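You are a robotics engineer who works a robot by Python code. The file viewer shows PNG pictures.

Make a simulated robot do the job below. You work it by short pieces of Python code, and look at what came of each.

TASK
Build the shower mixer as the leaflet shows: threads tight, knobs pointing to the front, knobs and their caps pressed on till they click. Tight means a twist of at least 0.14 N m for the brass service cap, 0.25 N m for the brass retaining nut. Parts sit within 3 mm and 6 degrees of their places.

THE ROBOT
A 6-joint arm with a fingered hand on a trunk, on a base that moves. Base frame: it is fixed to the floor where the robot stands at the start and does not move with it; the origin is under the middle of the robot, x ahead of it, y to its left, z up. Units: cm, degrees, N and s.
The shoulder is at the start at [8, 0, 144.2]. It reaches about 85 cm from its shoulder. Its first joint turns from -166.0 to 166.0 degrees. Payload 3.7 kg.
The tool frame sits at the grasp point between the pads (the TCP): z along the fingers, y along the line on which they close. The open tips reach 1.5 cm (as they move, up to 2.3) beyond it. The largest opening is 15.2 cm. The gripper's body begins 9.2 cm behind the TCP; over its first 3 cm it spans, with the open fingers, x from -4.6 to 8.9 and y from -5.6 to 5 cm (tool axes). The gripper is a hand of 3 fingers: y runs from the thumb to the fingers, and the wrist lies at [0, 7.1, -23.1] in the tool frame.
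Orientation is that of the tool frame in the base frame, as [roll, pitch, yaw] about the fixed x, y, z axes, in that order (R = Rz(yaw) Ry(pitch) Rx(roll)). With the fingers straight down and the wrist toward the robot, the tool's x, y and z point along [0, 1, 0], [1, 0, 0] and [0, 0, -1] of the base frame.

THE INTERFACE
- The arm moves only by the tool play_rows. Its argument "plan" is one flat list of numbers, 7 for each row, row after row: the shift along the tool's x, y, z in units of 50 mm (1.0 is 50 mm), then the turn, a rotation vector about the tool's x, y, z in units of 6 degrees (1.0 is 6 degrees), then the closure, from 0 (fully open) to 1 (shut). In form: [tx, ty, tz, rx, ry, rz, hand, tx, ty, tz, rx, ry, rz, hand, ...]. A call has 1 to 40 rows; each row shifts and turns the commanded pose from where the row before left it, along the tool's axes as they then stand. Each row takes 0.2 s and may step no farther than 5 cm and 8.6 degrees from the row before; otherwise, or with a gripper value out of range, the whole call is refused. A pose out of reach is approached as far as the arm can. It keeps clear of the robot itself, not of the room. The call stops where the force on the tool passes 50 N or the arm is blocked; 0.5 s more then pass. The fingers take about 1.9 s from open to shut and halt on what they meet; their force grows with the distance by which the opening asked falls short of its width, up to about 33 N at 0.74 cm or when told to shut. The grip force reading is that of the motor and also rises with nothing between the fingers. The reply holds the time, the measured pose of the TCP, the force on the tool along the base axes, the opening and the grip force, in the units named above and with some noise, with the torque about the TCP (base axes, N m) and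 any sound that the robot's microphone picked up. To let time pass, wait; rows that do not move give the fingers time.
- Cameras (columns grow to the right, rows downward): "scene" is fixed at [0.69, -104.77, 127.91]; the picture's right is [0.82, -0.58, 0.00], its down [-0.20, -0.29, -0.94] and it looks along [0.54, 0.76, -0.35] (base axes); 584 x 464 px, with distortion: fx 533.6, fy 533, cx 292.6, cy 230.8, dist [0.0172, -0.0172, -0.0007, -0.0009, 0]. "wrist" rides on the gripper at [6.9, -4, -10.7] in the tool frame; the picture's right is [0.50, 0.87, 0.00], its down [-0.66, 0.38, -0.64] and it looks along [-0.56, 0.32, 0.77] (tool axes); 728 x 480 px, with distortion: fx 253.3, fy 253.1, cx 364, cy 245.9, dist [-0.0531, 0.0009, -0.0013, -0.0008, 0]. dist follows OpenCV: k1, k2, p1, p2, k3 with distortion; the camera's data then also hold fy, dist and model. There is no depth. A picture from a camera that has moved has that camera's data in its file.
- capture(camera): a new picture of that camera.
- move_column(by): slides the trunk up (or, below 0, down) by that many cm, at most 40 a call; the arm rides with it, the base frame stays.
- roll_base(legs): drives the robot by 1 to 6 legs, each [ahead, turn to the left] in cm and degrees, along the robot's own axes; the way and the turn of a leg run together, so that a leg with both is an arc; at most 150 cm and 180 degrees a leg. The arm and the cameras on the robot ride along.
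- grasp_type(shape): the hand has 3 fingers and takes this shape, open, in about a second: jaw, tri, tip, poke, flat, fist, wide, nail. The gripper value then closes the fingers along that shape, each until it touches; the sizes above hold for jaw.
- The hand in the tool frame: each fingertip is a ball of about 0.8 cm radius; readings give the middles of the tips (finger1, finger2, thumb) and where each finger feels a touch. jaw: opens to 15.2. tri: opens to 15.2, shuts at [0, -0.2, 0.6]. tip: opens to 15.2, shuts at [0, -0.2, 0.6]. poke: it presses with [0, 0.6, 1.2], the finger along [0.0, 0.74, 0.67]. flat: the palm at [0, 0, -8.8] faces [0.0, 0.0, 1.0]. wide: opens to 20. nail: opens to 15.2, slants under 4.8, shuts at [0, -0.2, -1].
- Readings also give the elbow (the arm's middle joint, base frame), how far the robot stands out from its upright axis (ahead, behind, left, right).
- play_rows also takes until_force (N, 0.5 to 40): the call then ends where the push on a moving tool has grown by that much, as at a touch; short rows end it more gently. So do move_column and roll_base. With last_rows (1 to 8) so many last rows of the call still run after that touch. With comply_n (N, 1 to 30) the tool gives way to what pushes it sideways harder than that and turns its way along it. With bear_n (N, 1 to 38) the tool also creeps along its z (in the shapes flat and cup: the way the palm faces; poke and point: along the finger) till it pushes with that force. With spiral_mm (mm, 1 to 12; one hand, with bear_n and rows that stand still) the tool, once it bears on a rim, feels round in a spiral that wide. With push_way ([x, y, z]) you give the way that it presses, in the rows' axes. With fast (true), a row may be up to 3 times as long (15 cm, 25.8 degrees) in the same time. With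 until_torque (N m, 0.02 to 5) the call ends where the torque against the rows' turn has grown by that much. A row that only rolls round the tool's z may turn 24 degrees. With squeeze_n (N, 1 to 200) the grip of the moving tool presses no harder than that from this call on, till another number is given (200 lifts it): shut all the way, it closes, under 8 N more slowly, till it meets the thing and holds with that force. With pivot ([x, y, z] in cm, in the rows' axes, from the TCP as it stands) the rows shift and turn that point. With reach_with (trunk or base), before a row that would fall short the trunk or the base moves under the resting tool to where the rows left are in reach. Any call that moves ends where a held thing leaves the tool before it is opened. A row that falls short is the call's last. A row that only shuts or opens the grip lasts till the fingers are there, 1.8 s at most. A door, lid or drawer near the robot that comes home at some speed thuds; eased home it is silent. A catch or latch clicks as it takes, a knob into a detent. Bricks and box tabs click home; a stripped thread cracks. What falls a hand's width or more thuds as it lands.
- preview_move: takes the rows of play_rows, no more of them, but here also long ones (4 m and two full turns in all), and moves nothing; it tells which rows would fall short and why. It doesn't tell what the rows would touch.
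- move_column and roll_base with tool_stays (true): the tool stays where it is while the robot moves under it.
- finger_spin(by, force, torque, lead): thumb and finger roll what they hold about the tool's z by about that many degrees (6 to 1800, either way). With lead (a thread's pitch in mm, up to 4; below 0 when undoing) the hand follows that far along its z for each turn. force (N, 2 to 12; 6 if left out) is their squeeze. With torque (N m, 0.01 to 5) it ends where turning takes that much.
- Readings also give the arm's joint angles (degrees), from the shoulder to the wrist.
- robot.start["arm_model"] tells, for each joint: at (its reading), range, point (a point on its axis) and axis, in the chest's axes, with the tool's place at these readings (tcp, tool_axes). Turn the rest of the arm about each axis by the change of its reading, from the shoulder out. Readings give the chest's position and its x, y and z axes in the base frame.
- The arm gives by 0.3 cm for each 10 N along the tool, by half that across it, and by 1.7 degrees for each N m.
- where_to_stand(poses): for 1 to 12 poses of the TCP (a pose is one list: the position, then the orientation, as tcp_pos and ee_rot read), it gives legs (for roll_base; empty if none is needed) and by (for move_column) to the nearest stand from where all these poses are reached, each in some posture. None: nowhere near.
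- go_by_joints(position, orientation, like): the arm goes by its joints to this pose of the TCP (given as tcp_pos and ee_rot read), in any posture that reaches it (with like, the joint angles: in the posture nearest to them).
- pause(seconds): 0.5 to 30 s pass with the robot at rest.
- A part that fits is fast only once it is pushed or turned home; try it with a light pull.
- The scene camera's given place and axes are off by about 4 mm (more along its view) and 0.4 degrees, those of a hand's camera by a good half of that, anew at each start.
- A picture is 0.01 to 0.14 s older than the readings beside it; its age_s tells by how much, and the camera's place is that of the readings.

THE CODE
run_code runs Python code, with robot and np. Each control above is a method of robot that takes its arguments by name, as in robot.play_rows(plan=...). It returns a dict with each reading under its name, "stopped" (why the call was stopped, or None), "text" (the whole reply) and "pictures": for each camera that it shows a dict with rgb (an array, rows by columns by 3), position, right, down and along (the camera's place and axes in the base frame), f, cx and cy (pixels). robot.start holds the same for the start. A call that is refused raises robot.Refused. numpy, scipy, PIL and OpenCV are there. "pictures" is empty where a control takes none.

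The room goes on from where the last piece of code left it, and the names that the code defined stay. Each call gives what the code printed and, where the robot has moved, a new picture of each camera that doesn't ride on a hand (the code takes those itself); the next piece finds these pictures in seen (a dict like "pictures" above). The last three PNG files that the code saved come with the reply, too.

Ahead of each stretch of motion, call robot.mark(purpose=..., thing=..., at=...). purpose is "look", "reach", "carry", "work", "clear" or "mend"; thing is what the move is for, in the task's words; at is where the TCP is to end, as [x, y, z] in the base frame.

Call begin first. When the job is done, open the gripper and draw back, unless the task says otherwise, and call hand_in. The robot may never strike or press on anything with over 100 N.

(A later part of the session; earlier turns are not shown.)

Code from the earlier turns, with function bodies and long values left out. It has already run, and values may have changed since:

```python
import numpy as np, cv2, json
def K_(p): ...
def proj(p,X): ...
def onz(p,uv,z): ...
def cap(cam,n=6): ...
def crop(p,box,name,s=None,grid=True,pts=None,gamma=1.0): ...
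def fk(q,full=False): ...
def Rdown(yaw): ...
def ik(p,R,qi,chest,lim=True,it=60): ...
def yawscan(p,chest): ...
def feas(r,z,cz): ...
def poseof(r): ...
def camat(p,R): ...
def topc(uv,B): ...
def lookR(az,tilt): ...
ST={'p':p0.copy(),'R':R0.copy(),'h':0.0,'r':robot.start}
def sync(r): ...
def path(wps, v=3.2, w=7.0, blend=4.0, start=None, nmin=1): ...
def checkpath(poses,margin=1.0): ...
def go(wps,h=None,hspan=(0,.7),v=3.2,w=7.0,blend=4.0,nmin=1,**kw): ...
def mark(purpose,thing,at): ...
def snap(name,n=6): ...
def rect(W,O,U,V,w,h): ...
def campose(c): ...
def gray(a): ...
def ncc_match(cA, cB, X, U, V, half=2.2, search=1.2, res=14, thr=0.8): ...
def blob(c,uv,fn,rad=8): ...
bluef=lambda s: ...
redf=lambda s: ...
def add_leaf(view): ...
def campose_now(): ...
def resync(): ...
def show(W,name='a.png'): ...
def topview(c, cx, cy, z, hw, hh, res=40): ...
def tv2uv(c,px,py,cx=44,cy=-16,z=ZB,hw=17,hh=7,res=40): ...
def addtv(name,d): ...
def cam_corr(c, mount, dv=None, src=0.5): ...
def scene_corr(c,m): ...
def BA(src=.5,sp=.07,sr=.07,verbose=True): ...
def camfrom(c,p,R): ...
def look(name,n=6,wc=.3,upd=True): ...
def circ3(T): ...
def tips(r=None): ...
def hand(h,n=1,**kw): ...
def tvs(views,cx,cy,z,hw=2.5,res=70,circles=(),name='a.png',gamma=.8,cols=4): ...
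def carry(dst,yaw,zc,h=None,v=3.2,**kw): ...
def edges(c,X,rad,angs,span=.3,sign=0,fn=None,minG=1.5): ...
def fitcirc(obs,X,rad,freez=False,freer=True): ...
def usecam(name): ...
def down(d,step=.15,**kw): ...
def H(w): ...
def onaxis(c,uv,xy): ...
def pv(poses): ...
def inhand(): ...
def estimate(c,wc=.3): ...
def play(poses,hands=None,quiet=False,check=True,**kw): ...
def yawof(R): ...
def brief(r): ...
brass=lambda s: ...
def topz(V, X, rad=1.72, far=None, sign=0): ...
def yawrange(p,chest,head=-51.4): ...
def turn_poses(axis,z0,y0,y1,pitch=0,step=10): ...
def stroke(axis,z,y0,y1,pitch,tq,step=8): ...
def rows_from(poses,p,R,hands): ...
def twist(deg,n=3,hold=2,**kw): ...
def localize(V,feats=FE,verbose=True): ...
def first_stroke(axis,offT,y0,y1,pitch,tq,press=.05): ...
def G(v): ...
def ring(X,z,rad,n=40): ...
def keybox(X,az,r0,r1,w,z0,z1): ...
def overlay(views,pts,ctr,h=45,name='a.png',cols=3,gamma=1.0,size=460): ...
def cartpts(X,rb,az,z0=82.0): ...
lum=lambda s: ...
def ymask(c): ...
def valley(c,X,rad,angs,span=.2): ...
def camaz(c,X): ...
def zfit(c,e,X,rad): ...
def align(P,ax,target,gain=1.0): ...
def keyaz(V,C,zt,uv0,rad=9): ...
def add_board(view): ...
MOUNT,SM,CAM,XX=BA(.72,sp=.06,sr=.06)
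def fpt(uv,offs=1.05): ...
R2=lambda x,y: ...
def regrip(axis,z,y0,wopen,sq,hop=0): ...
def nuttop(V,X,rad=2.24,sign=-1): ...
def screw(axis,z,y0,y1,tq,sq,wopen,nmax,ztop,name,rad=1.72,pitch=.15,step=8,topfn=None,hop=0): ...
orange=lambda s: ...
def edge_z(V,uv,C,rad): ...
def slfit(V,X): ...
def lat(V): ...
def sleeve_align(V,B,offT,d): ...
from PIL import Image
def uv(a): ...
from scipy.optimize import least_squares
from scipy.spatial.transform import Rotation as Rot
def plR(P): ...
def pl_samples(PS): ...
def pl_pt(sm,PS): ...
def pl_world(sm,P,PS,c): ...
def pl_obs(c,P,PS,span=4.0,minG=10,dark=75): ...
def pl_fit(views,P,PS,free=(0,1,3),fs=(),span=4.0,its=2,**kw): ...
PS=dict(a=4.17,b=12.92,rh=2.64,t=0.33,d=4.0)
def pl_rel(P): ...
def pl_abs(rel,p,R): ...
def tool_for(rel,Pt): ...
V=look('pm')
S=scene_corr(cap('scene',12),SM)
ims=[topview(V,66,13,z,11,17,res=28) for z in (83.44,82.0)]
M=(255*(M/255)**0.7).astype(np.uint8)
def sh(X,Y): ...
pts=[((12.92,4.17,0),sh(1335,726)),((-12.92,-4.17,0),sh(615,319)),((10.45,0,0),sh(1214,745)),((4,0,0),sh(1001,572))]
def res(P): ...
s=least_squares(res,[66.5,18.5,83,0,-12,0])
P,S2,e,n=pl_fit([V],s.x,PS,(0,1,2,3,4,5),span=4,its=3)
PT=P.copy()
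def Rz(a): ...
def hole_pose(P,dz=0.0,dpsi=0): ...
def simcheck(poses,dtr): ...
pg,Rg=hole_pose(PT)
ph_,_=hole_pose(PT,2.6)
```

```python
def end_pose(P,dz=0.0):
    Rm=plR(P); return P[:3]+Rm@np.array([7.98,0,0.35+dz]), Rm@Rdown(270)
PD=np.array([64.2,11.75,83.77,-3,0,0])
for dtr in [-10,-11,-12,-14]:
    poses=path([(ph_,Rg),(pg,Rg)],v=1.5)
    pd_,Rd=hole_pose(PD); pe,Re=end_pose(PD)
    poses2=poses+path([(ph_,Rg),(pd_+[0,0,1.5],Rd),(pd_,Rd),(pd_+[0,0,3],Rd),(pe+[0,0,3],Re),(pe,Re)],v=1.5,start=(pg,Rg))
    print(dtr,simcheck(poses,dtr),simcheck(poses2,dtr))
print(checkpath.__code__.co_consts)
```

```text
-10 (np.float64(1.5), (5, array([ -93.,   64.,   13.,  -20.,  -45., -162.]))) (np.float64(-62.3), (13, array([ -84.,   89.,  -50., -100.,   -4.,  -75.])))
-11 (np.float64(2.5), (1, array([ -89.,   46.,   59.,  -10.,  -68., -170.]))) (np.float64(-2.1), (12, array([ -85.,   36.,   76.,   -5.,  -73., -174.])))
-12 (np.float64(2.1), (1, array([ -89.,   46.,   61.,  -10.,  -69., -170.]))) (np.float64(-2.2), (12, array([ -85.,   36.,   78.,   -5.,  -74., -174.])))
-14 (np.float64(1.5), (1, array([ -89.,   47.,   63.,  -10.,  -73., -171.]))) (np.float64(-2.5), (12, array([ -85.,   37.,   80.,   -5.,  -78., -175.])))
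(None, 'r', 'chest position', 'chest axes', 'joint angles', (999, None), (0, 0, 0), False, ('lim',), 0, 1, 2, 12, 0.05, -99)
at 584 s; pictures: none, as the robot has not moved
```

```python
mark('mend','cover plate',list(np.round(pg,1)))
r=robot.move_column(by=-12,tool_stays=True); ST['r']=r; print(r['text'][:600])
V=look('pm2',wc=0.3)
poses=path([(ph_,Rg)],v=1.5); print(checkpath(poses)); print(pv(poses))
```

```text
time: 586.2
tcp_pos: [66.11, 12.62, 86.16]
ee_rot: [-179.7, 0.2, -65.7]
force: [0.1, -0.2, 1.1]
torque: [-0.01, -0.03, 0.02]
grip_width: 0.0
grasp_force: 12.0
shape: tip
fingertips: [[0.63, 0.31, 0.78], [-0.64, 0.41, 0.59], [-0.02, -0.76, 0.64]]
joint angles: [-86.6, 41.5, 0.0, 69.4, -7.2, -71.2, -169.4]
elbow: [38.39, -5.19, 103.48]
trunk travel left (down, up): [-62.6, 21.4]
robot x, y, heading: [12.81, -13.46, -51.4]
stands out: [26.8, 26.8, 63.4, 30.4]
chest position: [12.89, -13.3, 126.38]
chest axes: [[0.6215, -0.7835, 0.0], [0.7835, 0.6215, -0.0002], [0.0002, 0.0001, 1.0]]
look pm2 cam-cmd [0.   0.17 0.03] tcp-cmd [0.09 0.09 0.08] rot [ 0.04 -0.08 -0.04]
(np.float64(2.3), (1, array([ -89.,   46.,   61.,  -10.,  -70., -170.])))
preview: every row is in reach
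True
at 586 s; pictures: scene
```

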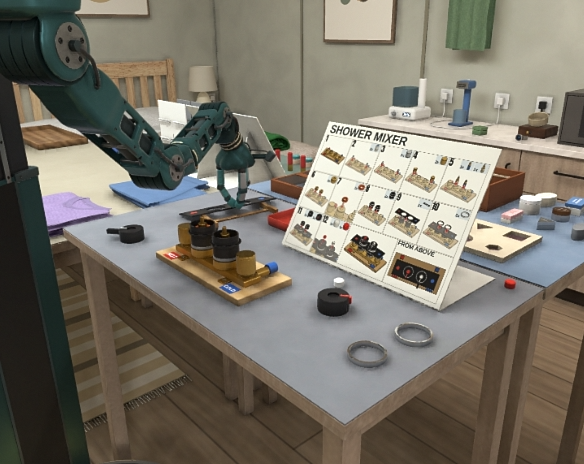

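```python
r=go([(ph_,Rg)],h=H(6.0),hspan=(0,0.9),v=1.5,w=4,nmin=5)
V=look('pm3'); show(V)
P,S2,e,n=pl_fit([V],PT,PS,(0,1,2,3,4,5),span=4,its=3); print(np.round(P,2),e,n, r['fingertips'])
```

```text
time: 587.7 | tcp_pos: [66.87, 17.22, 86.45] | ee_rot: [174.6, -9.8, -59.9] | force: [-0.3, -0.3, -0.2] | torque: [-0.03, -0.03, 0.03] | grip_width: 4.86 | grasp_force: 0.1 | joint angles: [-93.0, 58.0, 0.0, 36.1, -16.4, -62.0, -168.2] | joints allow a turn about the tool's z of: [20.0, 0.0]
  ST [66.9  17.2  86.38] yaw 300.2
look pm3 cam-cmd [-0.05 -0.19  0.05] tcp-cmd [-0.03  0.02  0.07] rot [ 0.04 -0.07  0.03]
[ 66.94  18.91  83.19  -0.31 -11.22  -0.07] 0.15941786142435765 113 [[2.8, 1.62, 0.58], [-2.73, 1.6, 0.62], [0.04, -3.26, 0.62]]
at 588 s; pictures: scene, a.png
```

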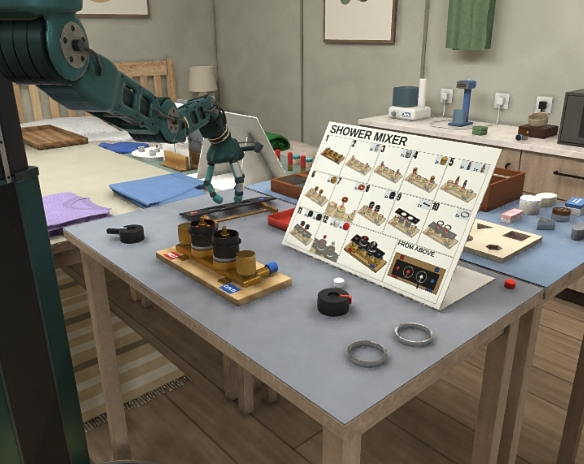

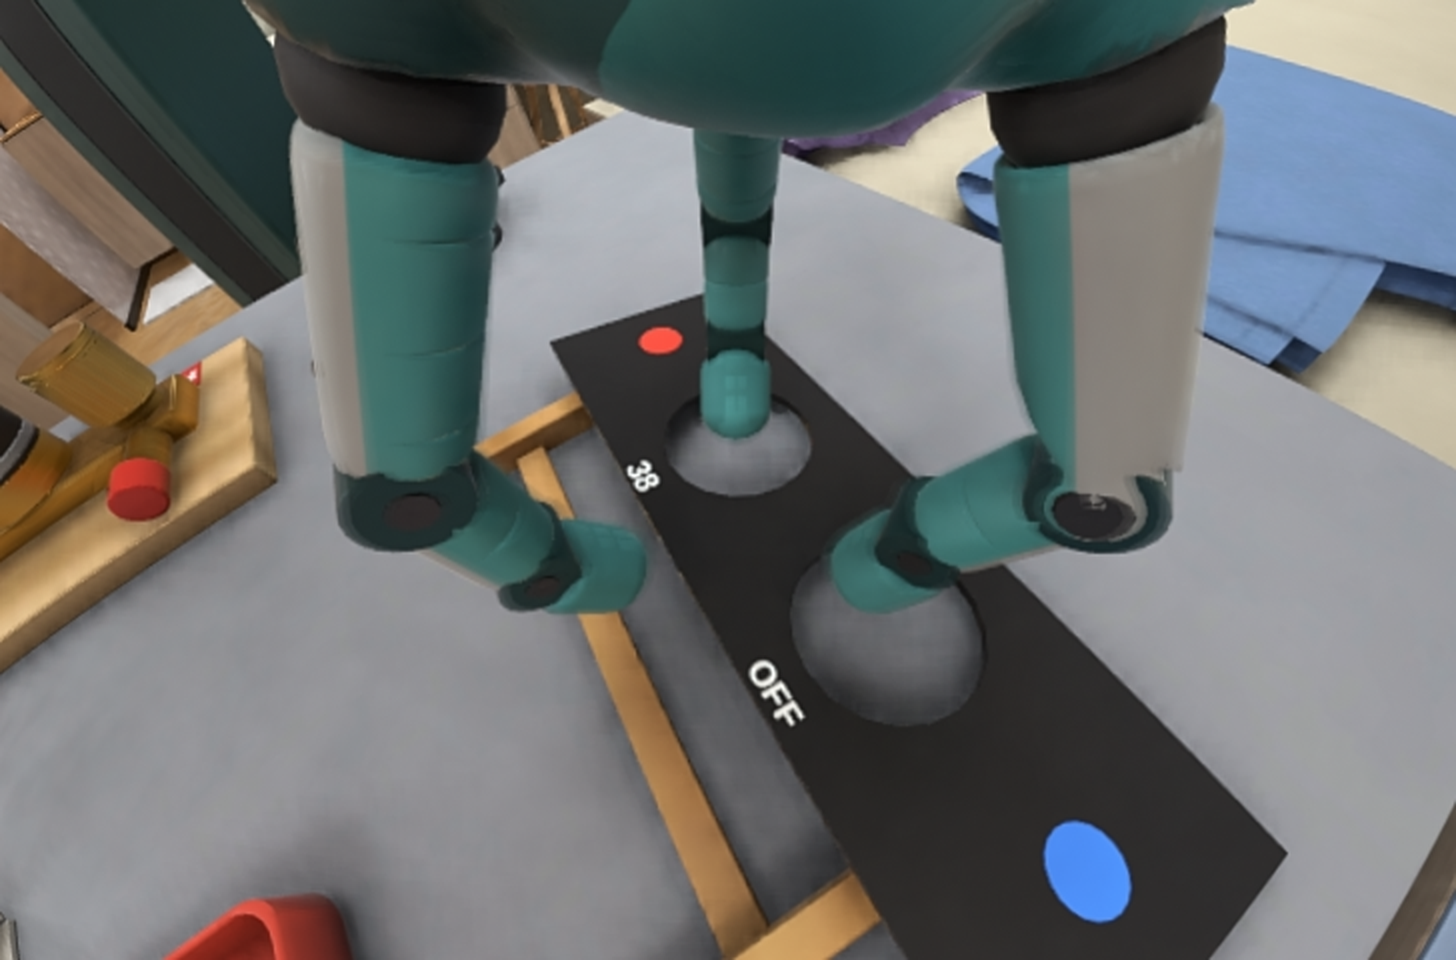

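```python
PT=P.copy(); pg,Rg=hole_pose(PT,-0.08)
r=go([(pg,Rg)],h=H(6.0),v=0.7,until_force=4)
V=look('pm4'); show(V)
P,S2,e,n=pl_fit([V],PT,PS,(0,1,2,3,4,5),span=4,its=3); print(np.round(P,2),e,n, r['fingertips'])
rel=pl_rel(P); print(rel[0])
for t in np.array(r['fingertips']): print(np.round(rel[1].T@(t-rel[0]),2))
```

```text
time: 589.4 | tcp_pos: [66.88, 16.95, 83.96] | ee_rot: [174.6, -9.7, -59.9] | force: [-1.1, -0.1, 1.5] | torque: [0.05, 0.03, -0.03] | grip_width: 5.98 | grasp_force: 0.1 | touch: [-, [-3.49, 1.43, 1.48], [-0.47, -4.09, 1.49]] | joint angles: [-92.7, 58.8, 0.0, 28.9, -17.3, -55.7, -166.4] | joints allow a turn about the tool's z of: [10.0, 0.0]
  ST [66.93 16.77 83.84] yaw 300.2
look pm4 cam-cmd [-0.05  0.1   0.08] tcp-cmd [-0.05  0.18  0.12] rot [ 0.09 -0.09  0.03]
[ 66.88  18.94  83.13  -0.3  -11.26   0.04] 0.11939998910356012 92 [[3.24, 1.92, 0.57], [-3.3, 1.9, 0.59], [-0.03, -3.79, 0.62]]
[-1.91 -1.07  0.35]
[-0.02 -5.96 -0.23]
[-3.27 -0.28 -0.25]
[ 3.29 -0.27 -0.25]
at 589 s; pictures: scene, a.png
```

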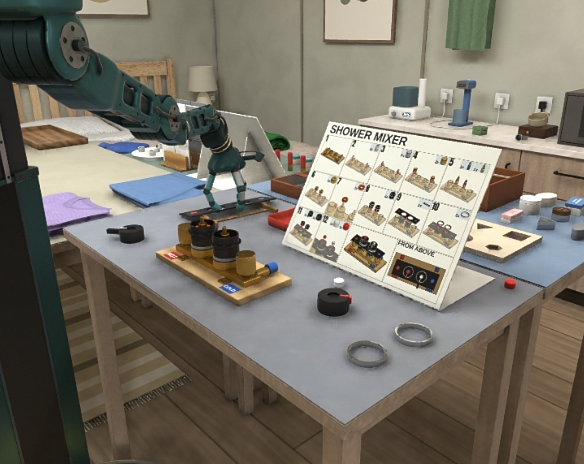

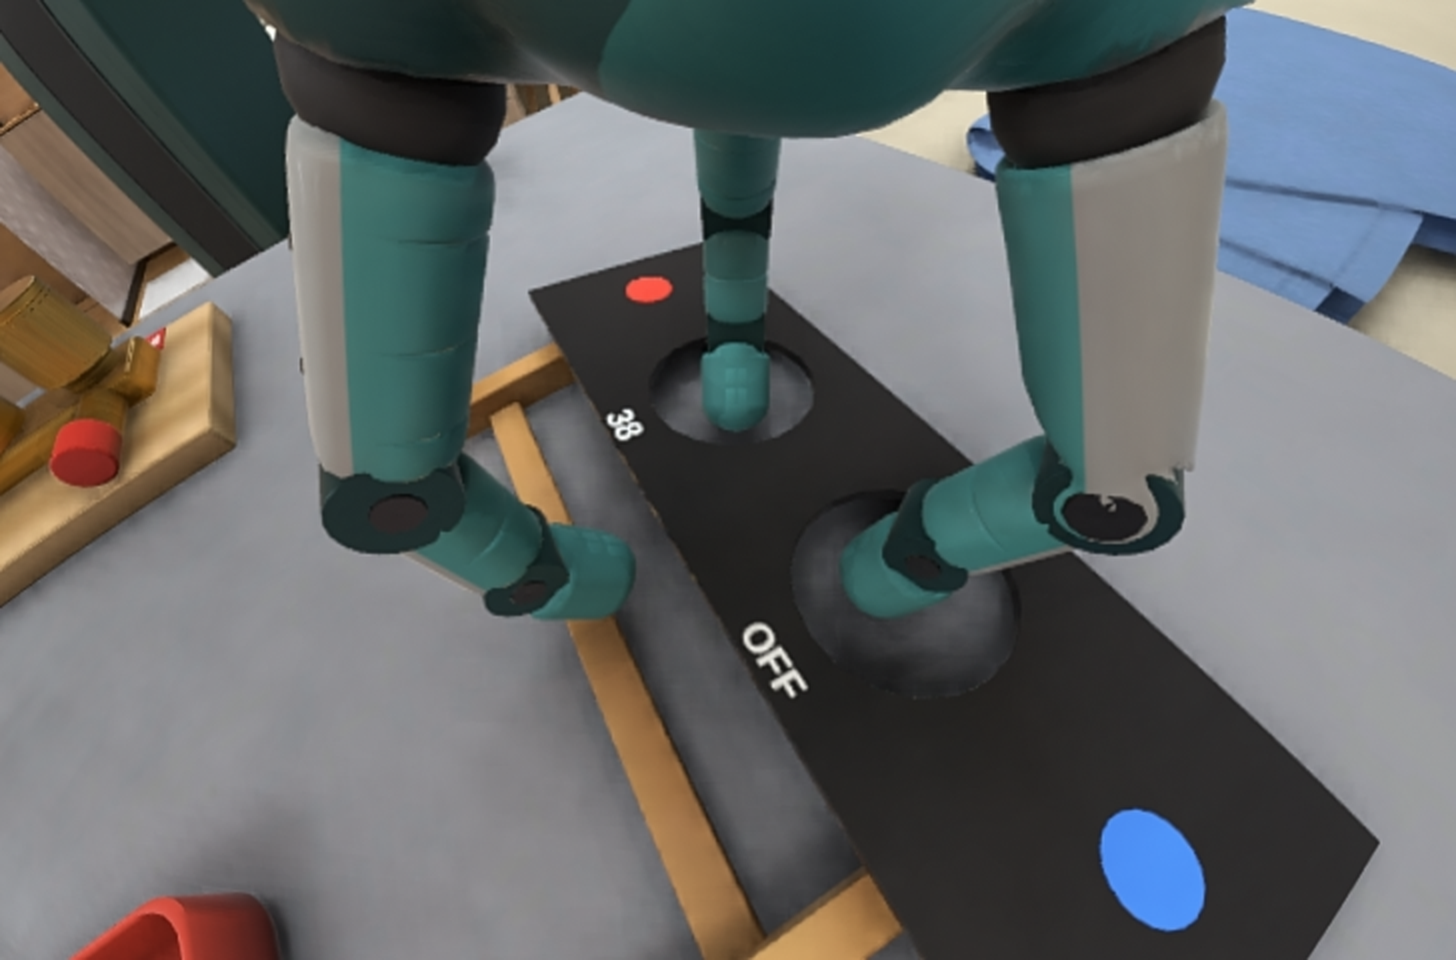

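```python
r=hand(H(3.0),squeeze_n=14)
print(r['fingertips'],r.get('touch'))
V=look('pm5'); show(V)
P,S2,e,n=pl_fit([V],P,PS,(0,1,2,3,4,5),span=4,its=3); print(np.round(P,2),e,n)
rel=pl_rel(P); print(rel[0])
for t in np.array(r['fingertips']): print(np.round(rel[1].T@(t-rel[0]),2))
```

```text
time: 590.0 | tcp_pos: [66.89, 16.82, 83.79] | ee_rot: [174.6, -9.7, -59.9] | force: [0.3, -0.1, -0.7] | mean force: [0.01, 0.13, 0.43] | torque: [0.02, -0.02, 0.02] | grip_width: 3.37 | grasp_force: 5.3 | joint angles: [-92.7, 58.8, 0.0, 28.8, -17.3, -55.6, -166.3] | joints allow a turn about the tool's z of: [10.0, 0.0]
  ST [66.9  16.86 83.91] yaw 300.2
[[2.25, 1.29, 0.6], [-2.32, 1.29, 0.63], [0.04, -2.43, 0.59]] None
look pm5 cam-cmd [-0.01 -0.05 -0.22] tcp-cmd [-0.01 -0.04 -0.12] rot [ 0.02 -0.04  0.  ]
[ 66.85  19.26  83.05  -0.46 -10.54  -0.01] 0.13398989838382128 97
[-2.22 -1.22  0.24]
[ 0.08 -5.13 -0.31]
[-2.22 -1.18 -0.39]
[ 2.18 -1.35 -0.33]
at 590 s; pictures: scene, a.png
```

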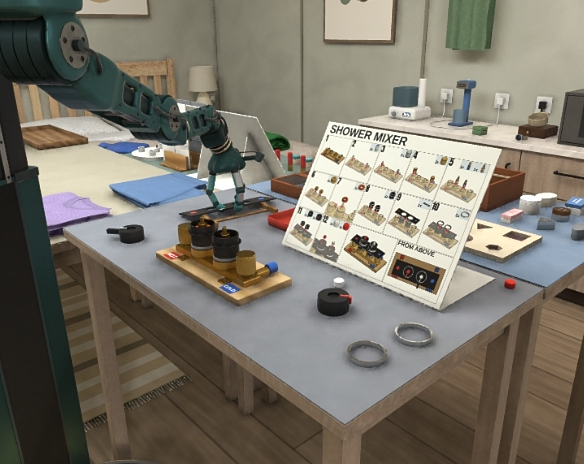

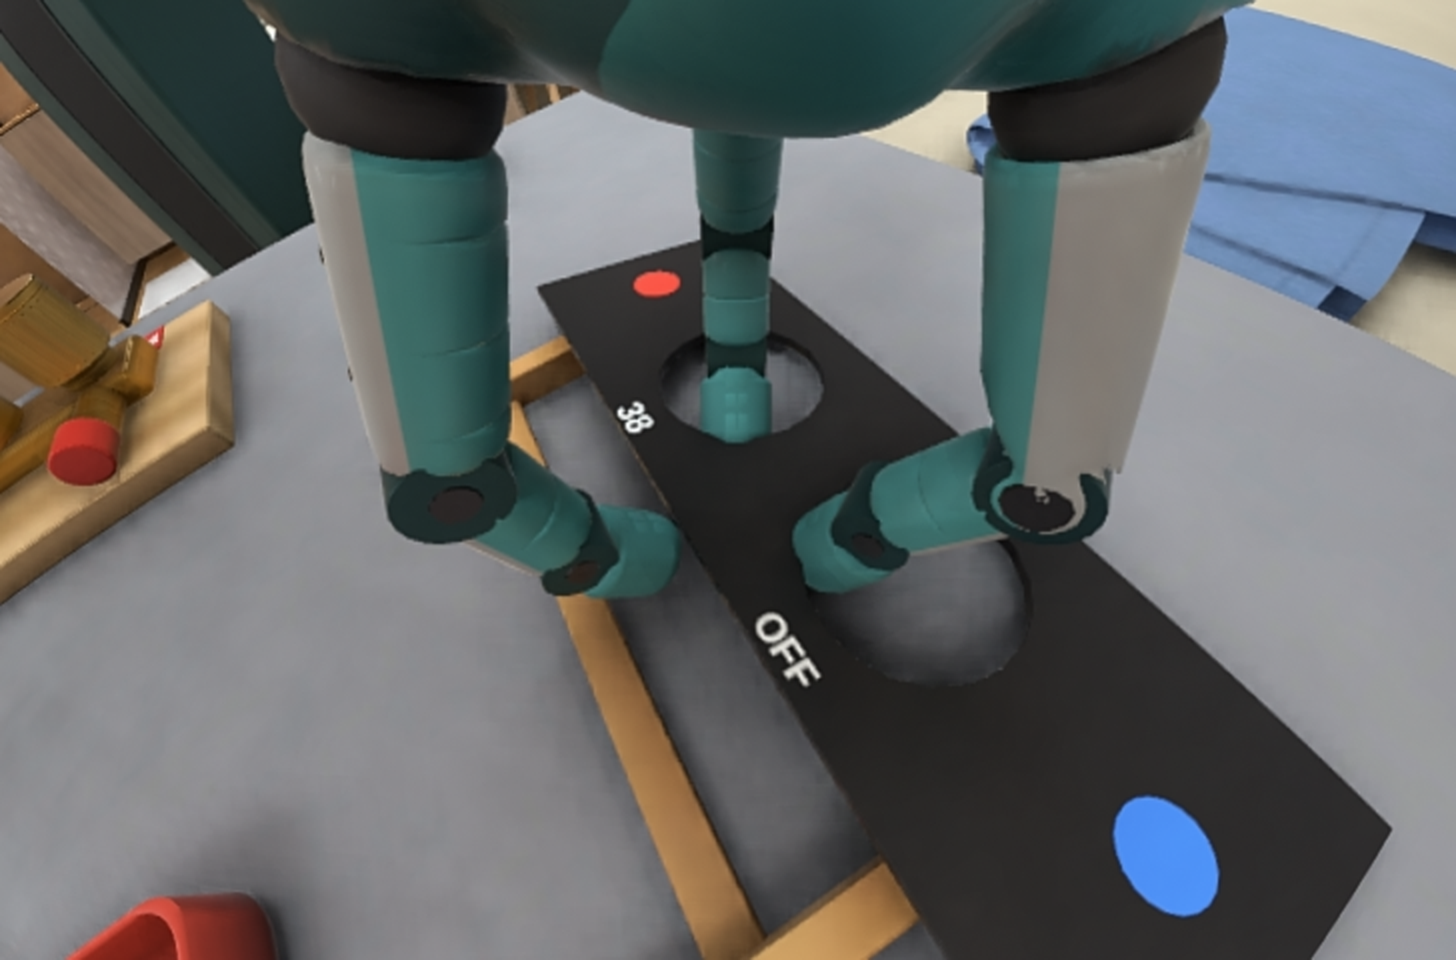

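```python
r=robot.pause(seconds=0.5); print(r['text'][:520]); ST['r']=r
V=look('pm6',upd=False)
P,S2,e,n=pl_fit([V],P,PS,(0,1,2,3,4,5),span=4,its=3); print(np.round(P,2),e,n)
rel=pl_rel(P); print(rel[0])
for t in np.array(r['fingertips']): print(np.round(rel[1].T@(t-rel[0]),2))
crop(V,(260,160,440,330),'a.png',gamma=0.6)
```

```text
time: 590.6
tcp_pos: [66.89, 16.81, 83.78]
ee_rot: [174.6, -9.7, -59.9]
force: [-0.6, 0.0, -0.8]
mean force: [0.08, -0.08, 0.09]
torque: [0.02, -0.02, 0.02]
grip_width: 3.1
grasp_force: 11.0
shape: tip
fingertips: [[1.88, 1.05, 0.49], [-1.99, 1.14, 0.54], [0.05, -2.15, 0.6]]
touch: [[1.29, 0.79, 0.54], [-1.69, 0.63, 0.51], [-0.25, -1.55, 0.63]]
joint angles: [-92.7, 58.8, 0.0, 28.8, -17.3, -55.6, -166.3]
elbow: [41.25, 0.73, 111.95]
trunk travel left (down, up): [-62.6, 21.4]
robot x, y, heading: [12.81, -13.46, -5
look pm6 cam-cmd [-0.   -0.02 -0.1 ] tcp-cmd [-0.   -0.02  0.01] rot [-0.   -0.01 -0.  ]
[ 66.81  19.36  83.02  -0.46 -10.7   -0.09] 0.1374951106065327 93
[-2.33 -1.24  0.25]
[ 0.14 -4.79 -0.21]
[-1.88 -1.49 -0.29]
[ 1.99 -1.6  -0.34]
at 591 s; pictures: scene, a.png
```

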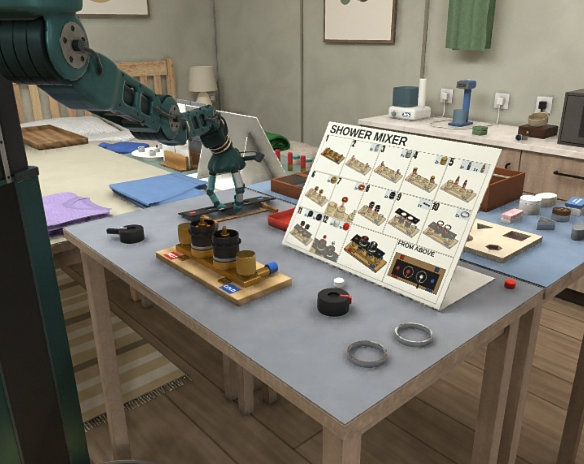

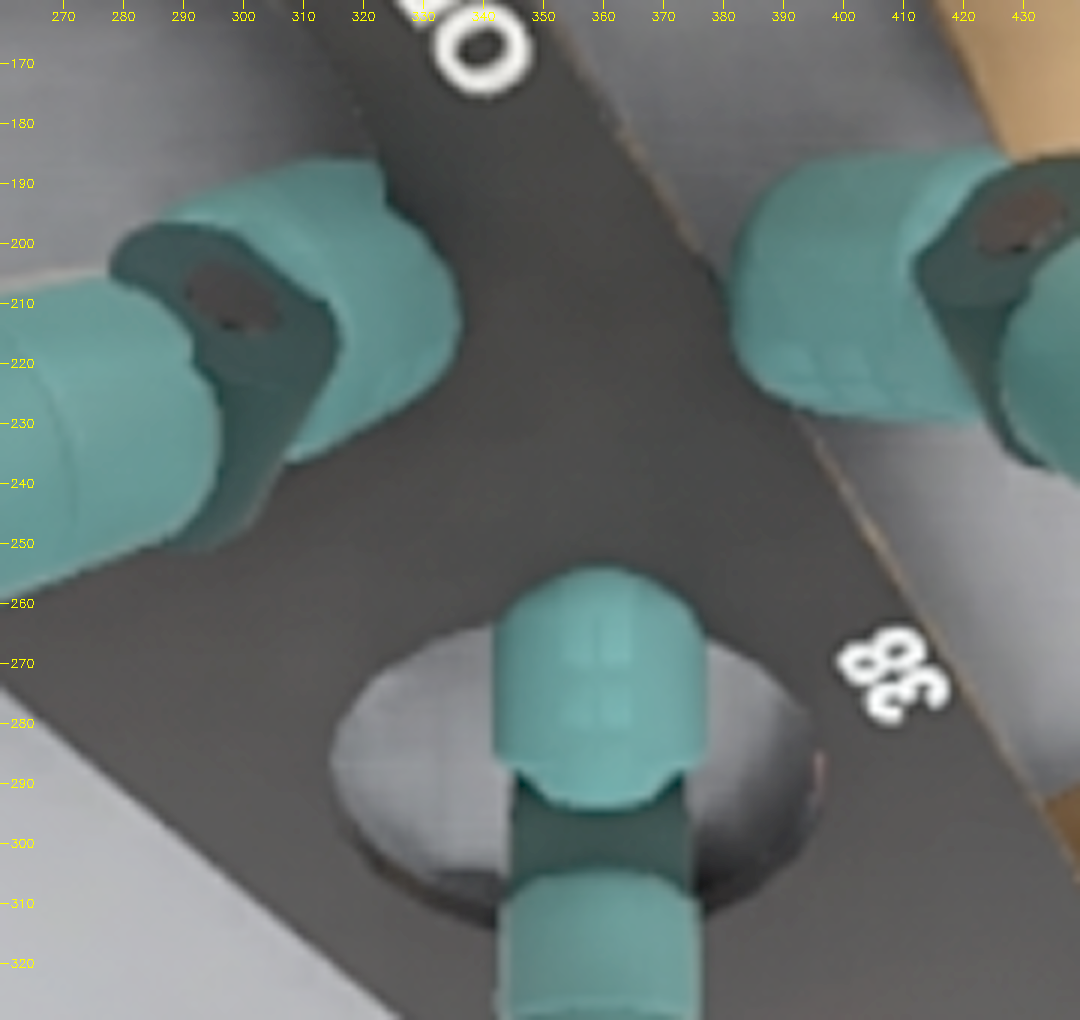

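```python
rel=pl_rel(P)
PD=np.array([64.2,11.9,83.77,-8,0,0])
pd_,Rd=tool_for(rel,PD); print(pd_,yawof(Rd))
P1=P.copy(); P1[2]+=1.0; P1[4]=-8
p1,R1=tool_for(rel,P1)
mark('mend','cover plate',list(np.round(pd_,1)))
r=go([(p1,R1)],v=0.4,h=H(2.9))
V=look('pm7'); show(V)
Pn,S2,e,n=pl_fit([V],P1,PS,(0,1,2,3,4,5),span=5,its=3); print(np.round(Pn,2),e,n)
rel2=pl_rel(Pn); print(rel[0],rel2[0],np.degrees(Rot.from_matrix(rel[1].T@rel2[1]).as_rotvec()))
```

```text
[63.93  9.28 84.04] 292.16173561703647
time: 592.0 | tcp_pos: [66.78, 16.81, 84.76] | ee_rot: [176.0, -7.5, -60.2] | force: [-1.0, -0.3, -1.0] | torque: [-0.02, -0.03, -0.05] | grip_width: 3.0 | grasp_force: 6.2 | touch: [[1.06, 0.63, 0.27], [-1.69, 0.69, 0.49], [-0.25, -1.72, 0.61]] | joint angles: [-91.8, 54.8, 0.0, 39.5, -13.9, -60.2, -168.8] | joints allow a turn about the tool's z of: [20.0, 0.0]
  ST [66.89 16.79 84.65] yaw 300.0
look pm7 cam-cmd [ 0.02 -0.11 -0.05] tcp-cmd [-0.11  0.02  0.11] rot [ 0.03  0.04 -0.01]
[ 66.87  19.57  83.73   1.84 -12.48   1.54] 0.3680308426155155 39
[-2.33 -1.24  0.25] [-2.55 -1.44  0.5 ] [-4.53  1.15  2.55]
at 592 s; pictures: scene, a.png
```

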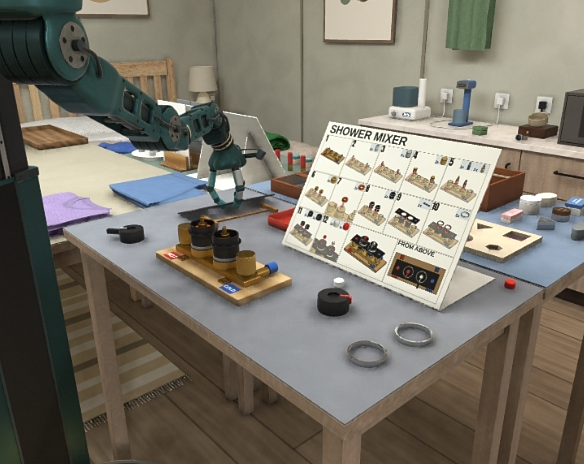

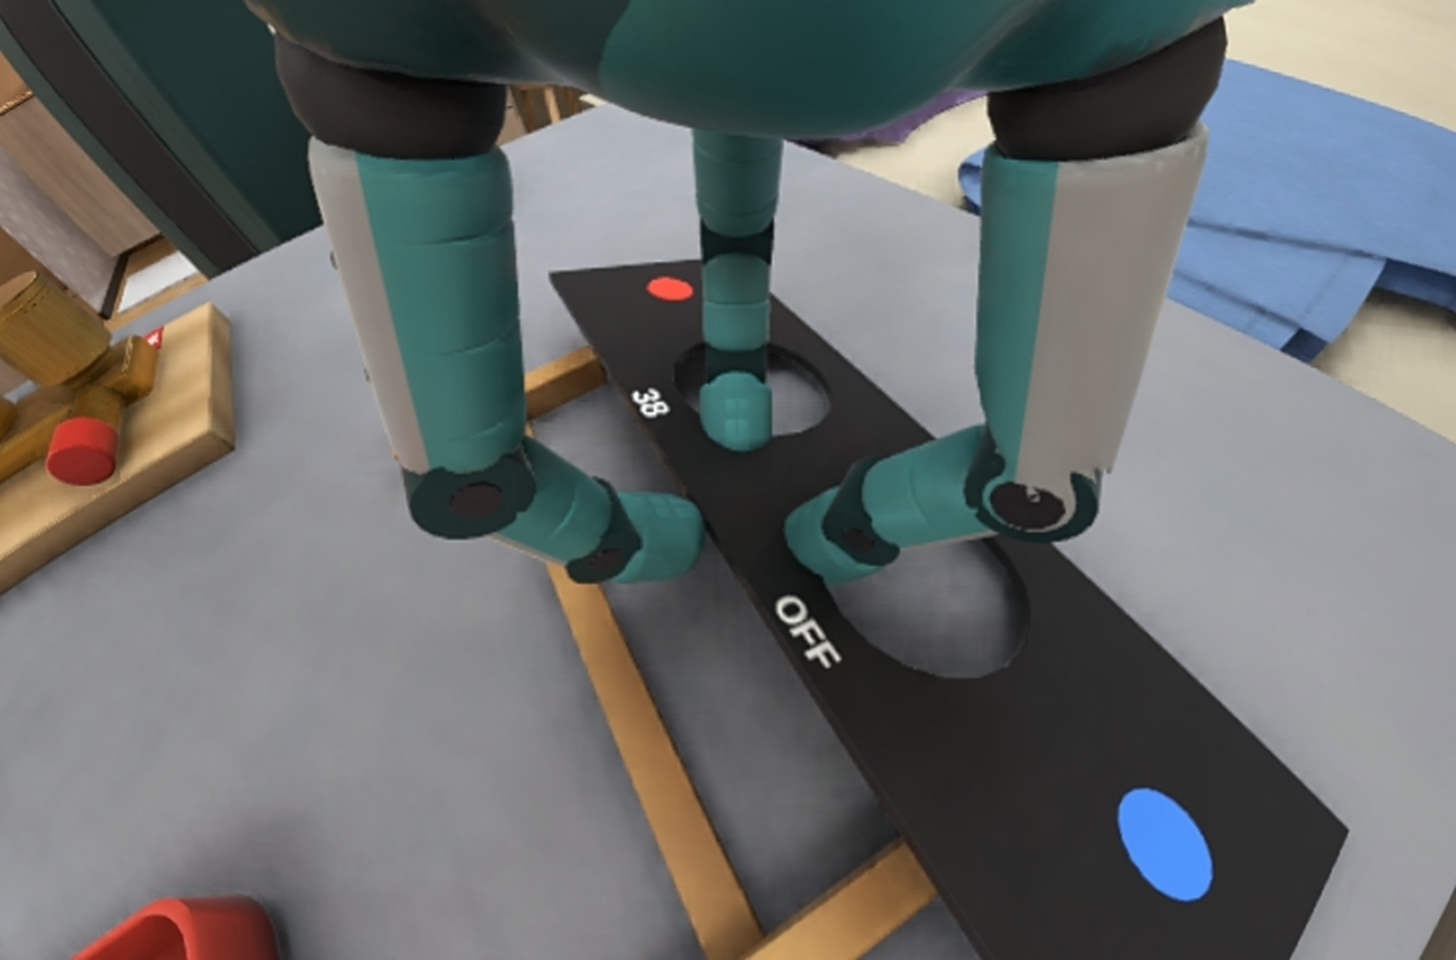

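```python
V=look('pm8',upd=False)
pts=[((12.92,4.17,0),sh(1348,830)),((-12.92,-4.17,0),sh(550,273)),((10.45,0,0),sh(1165,843)),((-10.45,0,0),sh(669,289))]
def res(P): return np.concatenate([np.ravel(proj(V,plR(P)@np.array(X)+P[:3]))-p for X,p in pts])
s=least_squares(res,[66.5,19.5,83.5,0,-18,0]); print(np.round(s.x,2),np.round(s.fun,1))
P,S2,e,n=pl_fit([V],s.x,PS,(0,1,2,3,4,5),span=4,its=3); print(np.round(P,2),e,n)
for X in [(-12.9,-4.17),(12.9,-4.17),(12.9,4.17),(-12.9,4.17)]: print(np.round(plR(P)@np.r_[X,0]+P[:3],2))
rel=pl_rel(P); print(rel[0])
for t in np.array(r['fingertips']): print(t,np.round(rel[1].T@(t-rel[0]),2))
for t in np.array(r['touch']): print(t,np.round(rel[1].T@(t-rel[0]),2))
S=scene_corr(cap('scene',12),SM)
crop(S,(165,170,305,240),'b.png',gamma=0.7)
crop(V,(260,160,440,330),'a.png',gamma=0.6)
```

```text
look pm8 cam-cmd [ 0.03 -0.06 -0.04] tcp-cmd [-0.1   0.07  0.11] rot [ 0.01  0.01 -0.  ]
[ 66.89  19.6   83.6   -0.68 -18.67   0.37] [-0.2  0.1  0.7  0.3  0.2 -0.  -0.8 -0.4]
[ 66.84  19.59  83.61  -0.91 -18.63  -0.08] 0.1286446724075367 96
[53.88 15.84 84.92]
[79.68 15.43 84.96]
[79.81 23.33 82.29]
[54.01 23.74 82.26]
[-2.6  -1.44  0.62]
[1.63 0.95 0.27] [ 0.1  -4.84 -0.52]
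[-1.99  1.14  0.54] [-1.91 -1.82 -0.26]
[ 0.05 -2.15  0.6 ] [ 1.96 -1.89 -0.32]
[1.06 0.63 0.27] [ 0.08 -4.19 -0.41]
[-1.69  0.69  0.49] [-1.37 -1.85 -0.21]
[-0.25 -1.72  0.61] [ 1.44 -1.85 -0.32]
at 592 s; pictures: b.png, a.png
```

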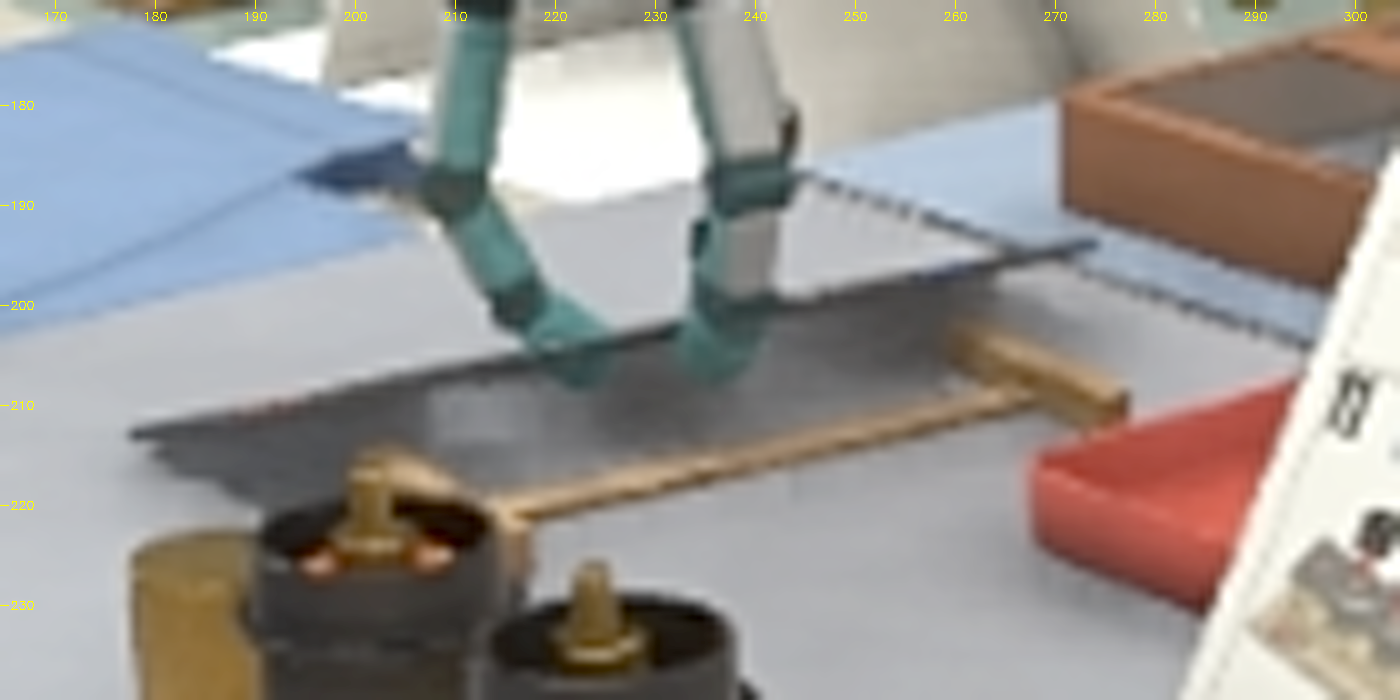

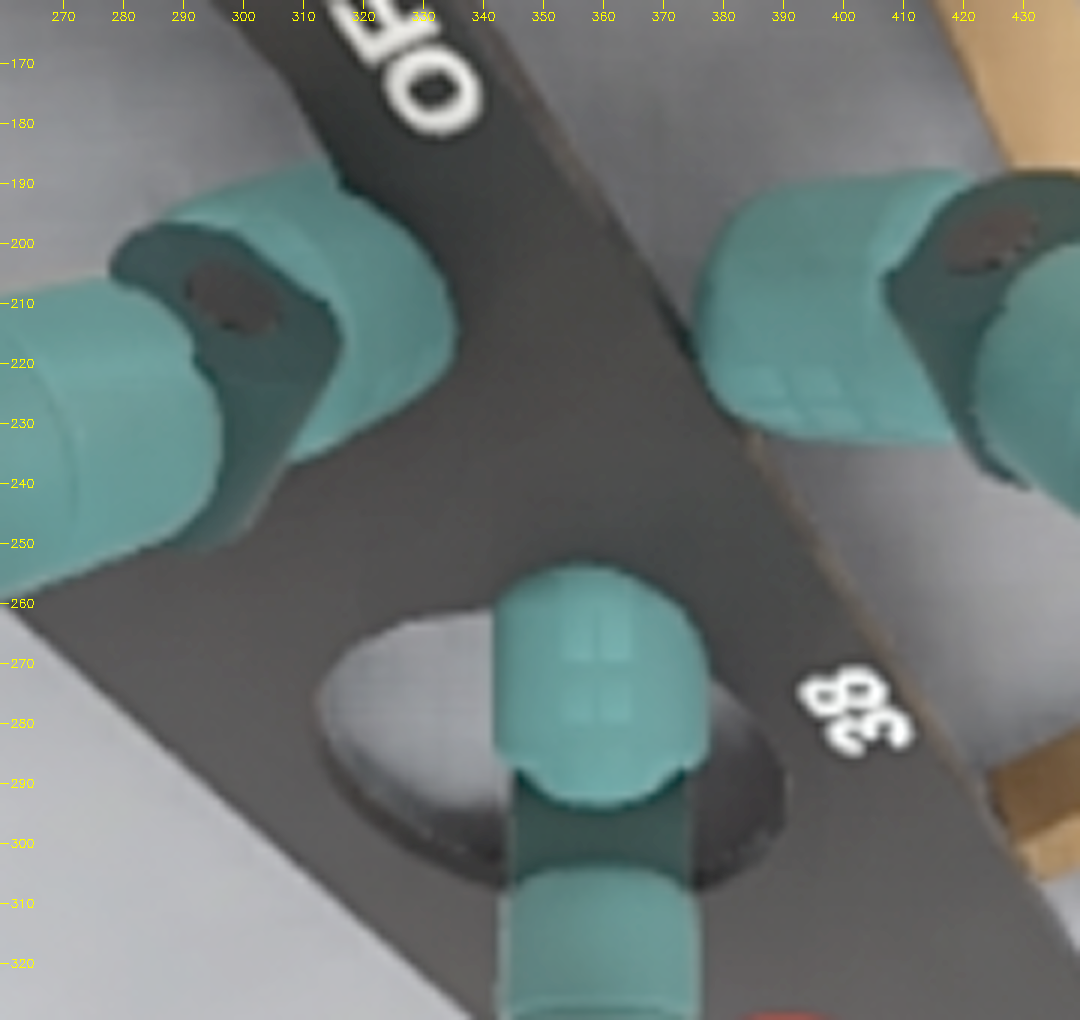

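```python
r=robot.pause(seconds=1.0); print(r['text'][:420]); ST['r']=r
V=look('pm9',upd=False)
P,S2,e,n=pl_fit([V],P,PS,(0,1,2,3,4,5),span=4,its=3); print(np.round(P,2),e,n)
```

```text
time: 593.0
tcp_pos: [66.8, 16.8, 84.77]
ee_rot: [176.0, -7.3, -60.1]
force: [0.0, -0.9, 1.0]
mean force: [-0.07, 0.0, -0.88]
torque: [0.03, 0.0, 0.01]
grip_width: 3.1
grasp_force: 11.1
shape: tip
fingertips: [[1.44, 0.88, 0.35], [-2.04, 1.14, 0.51], [0.05, -2.09, 0.55]]
touch: [[1.02, 0.53, 0.1], [-1.62, 0.69, 0.47], [-0.3, -1.69, 0.46]]
joint angles: [-91.8, 54.8, 0.0, 39.4, -13.8, -60.0, -168.8]
elbow: [40.54, -0.
look pm9 cam-cmd [ 0.06 -0.07 -0.04] tcp-cmd [-0.08  0.06  0.12] rot [0.1  0.03 0.02]
[ 66.84  19.59  83.7   -0.7  -20.12  -0.05] 0.12796076885296054 94
at 593 s; pictures: scene
```

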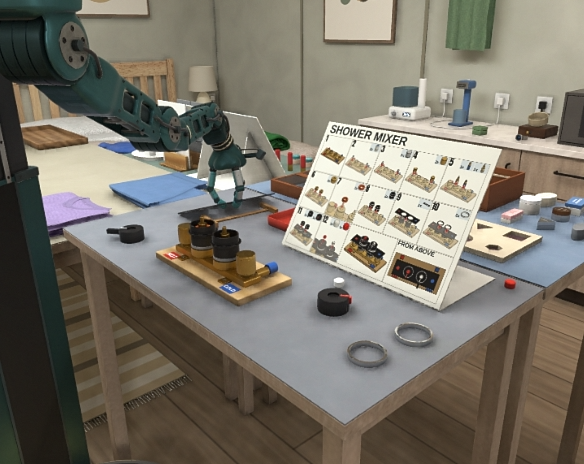

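```python
rel=pl_rel(P)
def pose_edge(yf,tilt,x=66.7,az=-0.7):
    Q=np.array([x,0,0,az,-tilt,0.]); e=plR(Q)@np.array([0,4.17,-0.33]); Q[1]=yf-e[1]; Q[2]=81.99-e[2]; return Q
def pose_piv(s,tilt,x=66.6,az=-0.7,ye=15.35,dz=0):
    Q=np.array([x,0,0,az,-tilt,0.]); e=plR(Q)@np.array([0,4.17-s,-0.33]); Q[1]=ye-e[1]; Q[2]=83.44+dz-e[2]; return Q
print(np.round(P,2),np.round(pose_edge(23.4,20.1,66.84),2))
Qs=[pose_edge(21.0,28),pose_edge(18.2,28),pose_piv(2.7,16),pose_piv(1.3,4)]
W=[tool_for(rel,Q) for Q in Qs]
for Q,(p,Rr) in zip(Qs,W): print(np.round(Q,2),np.round(p,2),np.round(Rr[:,2],2),round(yawof(Rr),1))
poses=path(W[:2],v=0.8,w=2); print(len(poses),checkpath(poses)); pv(poses)
poses=path(W,v=0.8,w=2); print(len(poses),checkpath(poses))
print(onz(S,(259.5,202.5),83.44),onz(S,(263,201.5),83.44),onz(S,(277,209),83.44))
```

```text
[ 66.84  19.59  83.7   -0.7  -20.12  -0.05] [ 66.84  19.6   83.73  -0.7  -20.1    0.  ]
[ 66.7   17.47  84.24  -0.7  -28.     0.  ] [66.74 14.78 85.57] [-0.   -0.28 -0.96] 300.7
[ 66.7   14.67  84.24  -0.7  -28.     0.  ] [66.74 11.98 85.57] [-0.   -0.28 -0.96] 300.7
[ 66.6   14.03  84.16  -0.7  -16.     0.  ] [66.64 11.12 84.9 ] [ 0.   -0.07 -1.  ] 299.8
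[66.6  12.51 83.97 -0.7  -4.    0.  ] [66.64  9.51 84.09] [ 0.    0.13 -0.99] 299.9
9 (np.float64(-2.2), (8, array([ -91.,   51.,   49.,  -17.,  -70., -174.])))
preview: would fall short: row 9 (row 9: joint 6 at its end (1 is at the shoulder); short by 0.4 cm and 1.0 degrees; the last pose is in reach with the trunk moved by 5.0 cm; with reach_with the robot looks for a place from which the rows are in reach)
19 (np.float64(-7.5), (18, array([ -79.,   35.,   76.,    7.,  -67., -180.])))
[74.48 14.93 83.44] [75.75 15.12 83.44] [75.15  7.29 83.44]
at 593 s; pictures: scene
```

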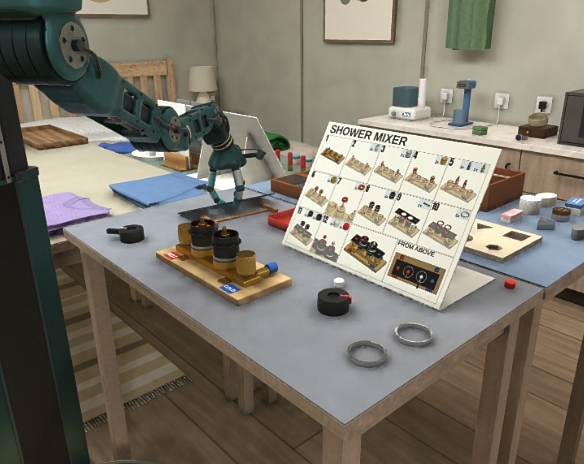

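```python
EB=np.array([75.2,15.25,83.44]); ER=np.array([57.6,15.35,83.44])
def pose_piv(s,tilt,x,az,dz=0):
    Q=np.array([x,0,0,az,-tilt,0.]); Rm=plR(Q)
    # underside line at distance s from the far edge passes through the blue-side batten end
    e=Rm@np.array([0,4.17-s,-0.33]); k=(EB[0]-x-e[0])/Rm[0,0]; e=e+k*Rm[:,0]
    Q[1]=EB[1]-e[1]; Q[2]=EB[2]+dz-e[2]; return Q
Qs=[pose_edge(21.2,28,66.2,-2),pose_edge(18.8,28,65.4,-3.5),pose_piv(2.9,16,65.3,-7),pose_piv(2.1,4,65.3,-10)]
W=[tool_for(rel,Q) for Q in Qs]
for Q,(p,Rr) in zip(Qs,W):
    Rm=plR(Q); print(np.round(Q,2),np.round(p,2),round(yawof(Rr),1),'ends in plate frame',np.round(Rm.T@(EB-Q[:3]),2),np.round(Rm.T@(ER-Q[:3]),2))
poses=path(W[:2],v=0.8,w=2); print(len(poses),checkpath(poses)); pv(poses)
poses=path(W,v=0.8,w=2); print(len(poses),checkpath(poses)); pv(poses)
```

```text
[ 66.2   17.68  84.24  -2.   -28.     0.  ] [66.18 14.99 85.57] 299.4 ends in plate frame [ 9.08 -1.49 -1.7 ] [-8.51 -1.94 -1.94]
[ 65.4   15.28  84.24  -3.5  -28.     0.  ] [65.31 12.59 85.57] 297.9 ends in plate frame [ 9.78  0.88 -0.44] [-7.79  0.02 -0.9 ]
[ 65.3   15.33  84.11  -7.   -16.     0.  ] [65.02 12.43 84.85] 293.5 ends in plate frame [ 9.84  1.27 -0.33] [-7.65 -0.7  -0.89]
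[ 65.3   14.92  83.91 -10.    -4.     0.  ] [64.85 11.96 84.03] 290.6 ends in plate frame [ 9.69  2.07 -0.33] [-7.66 -0.88 -0.54]
8 (np.float64(1.7), (7, array([ -92.,   50.,   52.,  -19.,  -73., -170.])))
preview: every row is in reach
19 (np.float64(2.2), (6, array([ -92.,   48.,   54.,  -18.,  -72., -170.])))
preview: every row is in reach
at 593 s; pictures: scene
```

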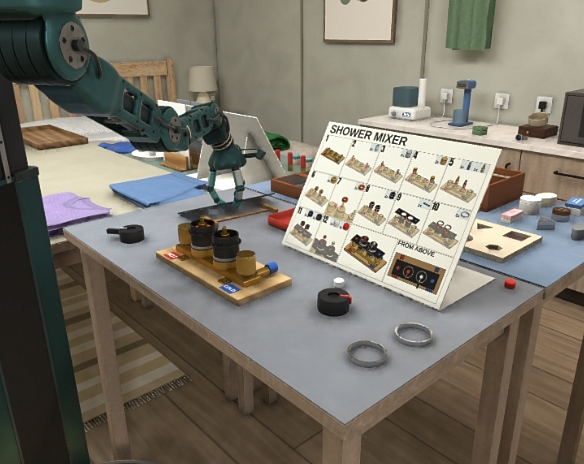

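```python
mark('mend','cover plate',[64.8,10.3,84.0])
r=go(W[:2],v=0.8,w=2,squeeze_n=7)
V=look('pn1'); show(V)
Pn,S2,e,n=pl_fit([V],Qs[1],PS,(0,1,2,3,4,5),span=7,its=3); print(np.round(Pn,2),e,n,r['fingertips'])
S=scene_corr(cap('scene',12),SM)
crop(S,(165,170,305,240),'b.png',gamma=0.7)
```

```text
time: 595.1 | tcp_pos: [65.43, 12.69, 85.57] | ee_rot: [171.4, -14.2, -62.2] | force: [0.0, 0.6, -0.6] | torque: [0.02, 0.0, -0.02] | grip_width: 3.12 | grasp_force: 7.1 | touch: [[1.1, 0.57, 0.09], [-1.7, 0.68, 0.53], [-0.28, -1.76, 0.57]] | joint angles: [-92.2, 50.7, 0.0, 49.7, -19.5, -72.3, -169.9] | joints allow a turn about the tool's z of: [40.0, 0.0]
  ST [65.31 12.59 85.57] yaw 297.9
look pn1 cam-cmd [ 0.04 -0.05 -0.21] tcp-cmd [0.12 0.1  0.  ] rot [-0.18  0.21 -0.06]
[ 65.43  15.28  84.11  -3.6  -26.98  -0.32] 0.1145306586500177 107 [[1.63, 0.96, 0.41], [-2.06, 1.19, 0.52], [0.0, -2.18, 0.49]]
at 595 s; pictures: scene, a.png, b.png
```

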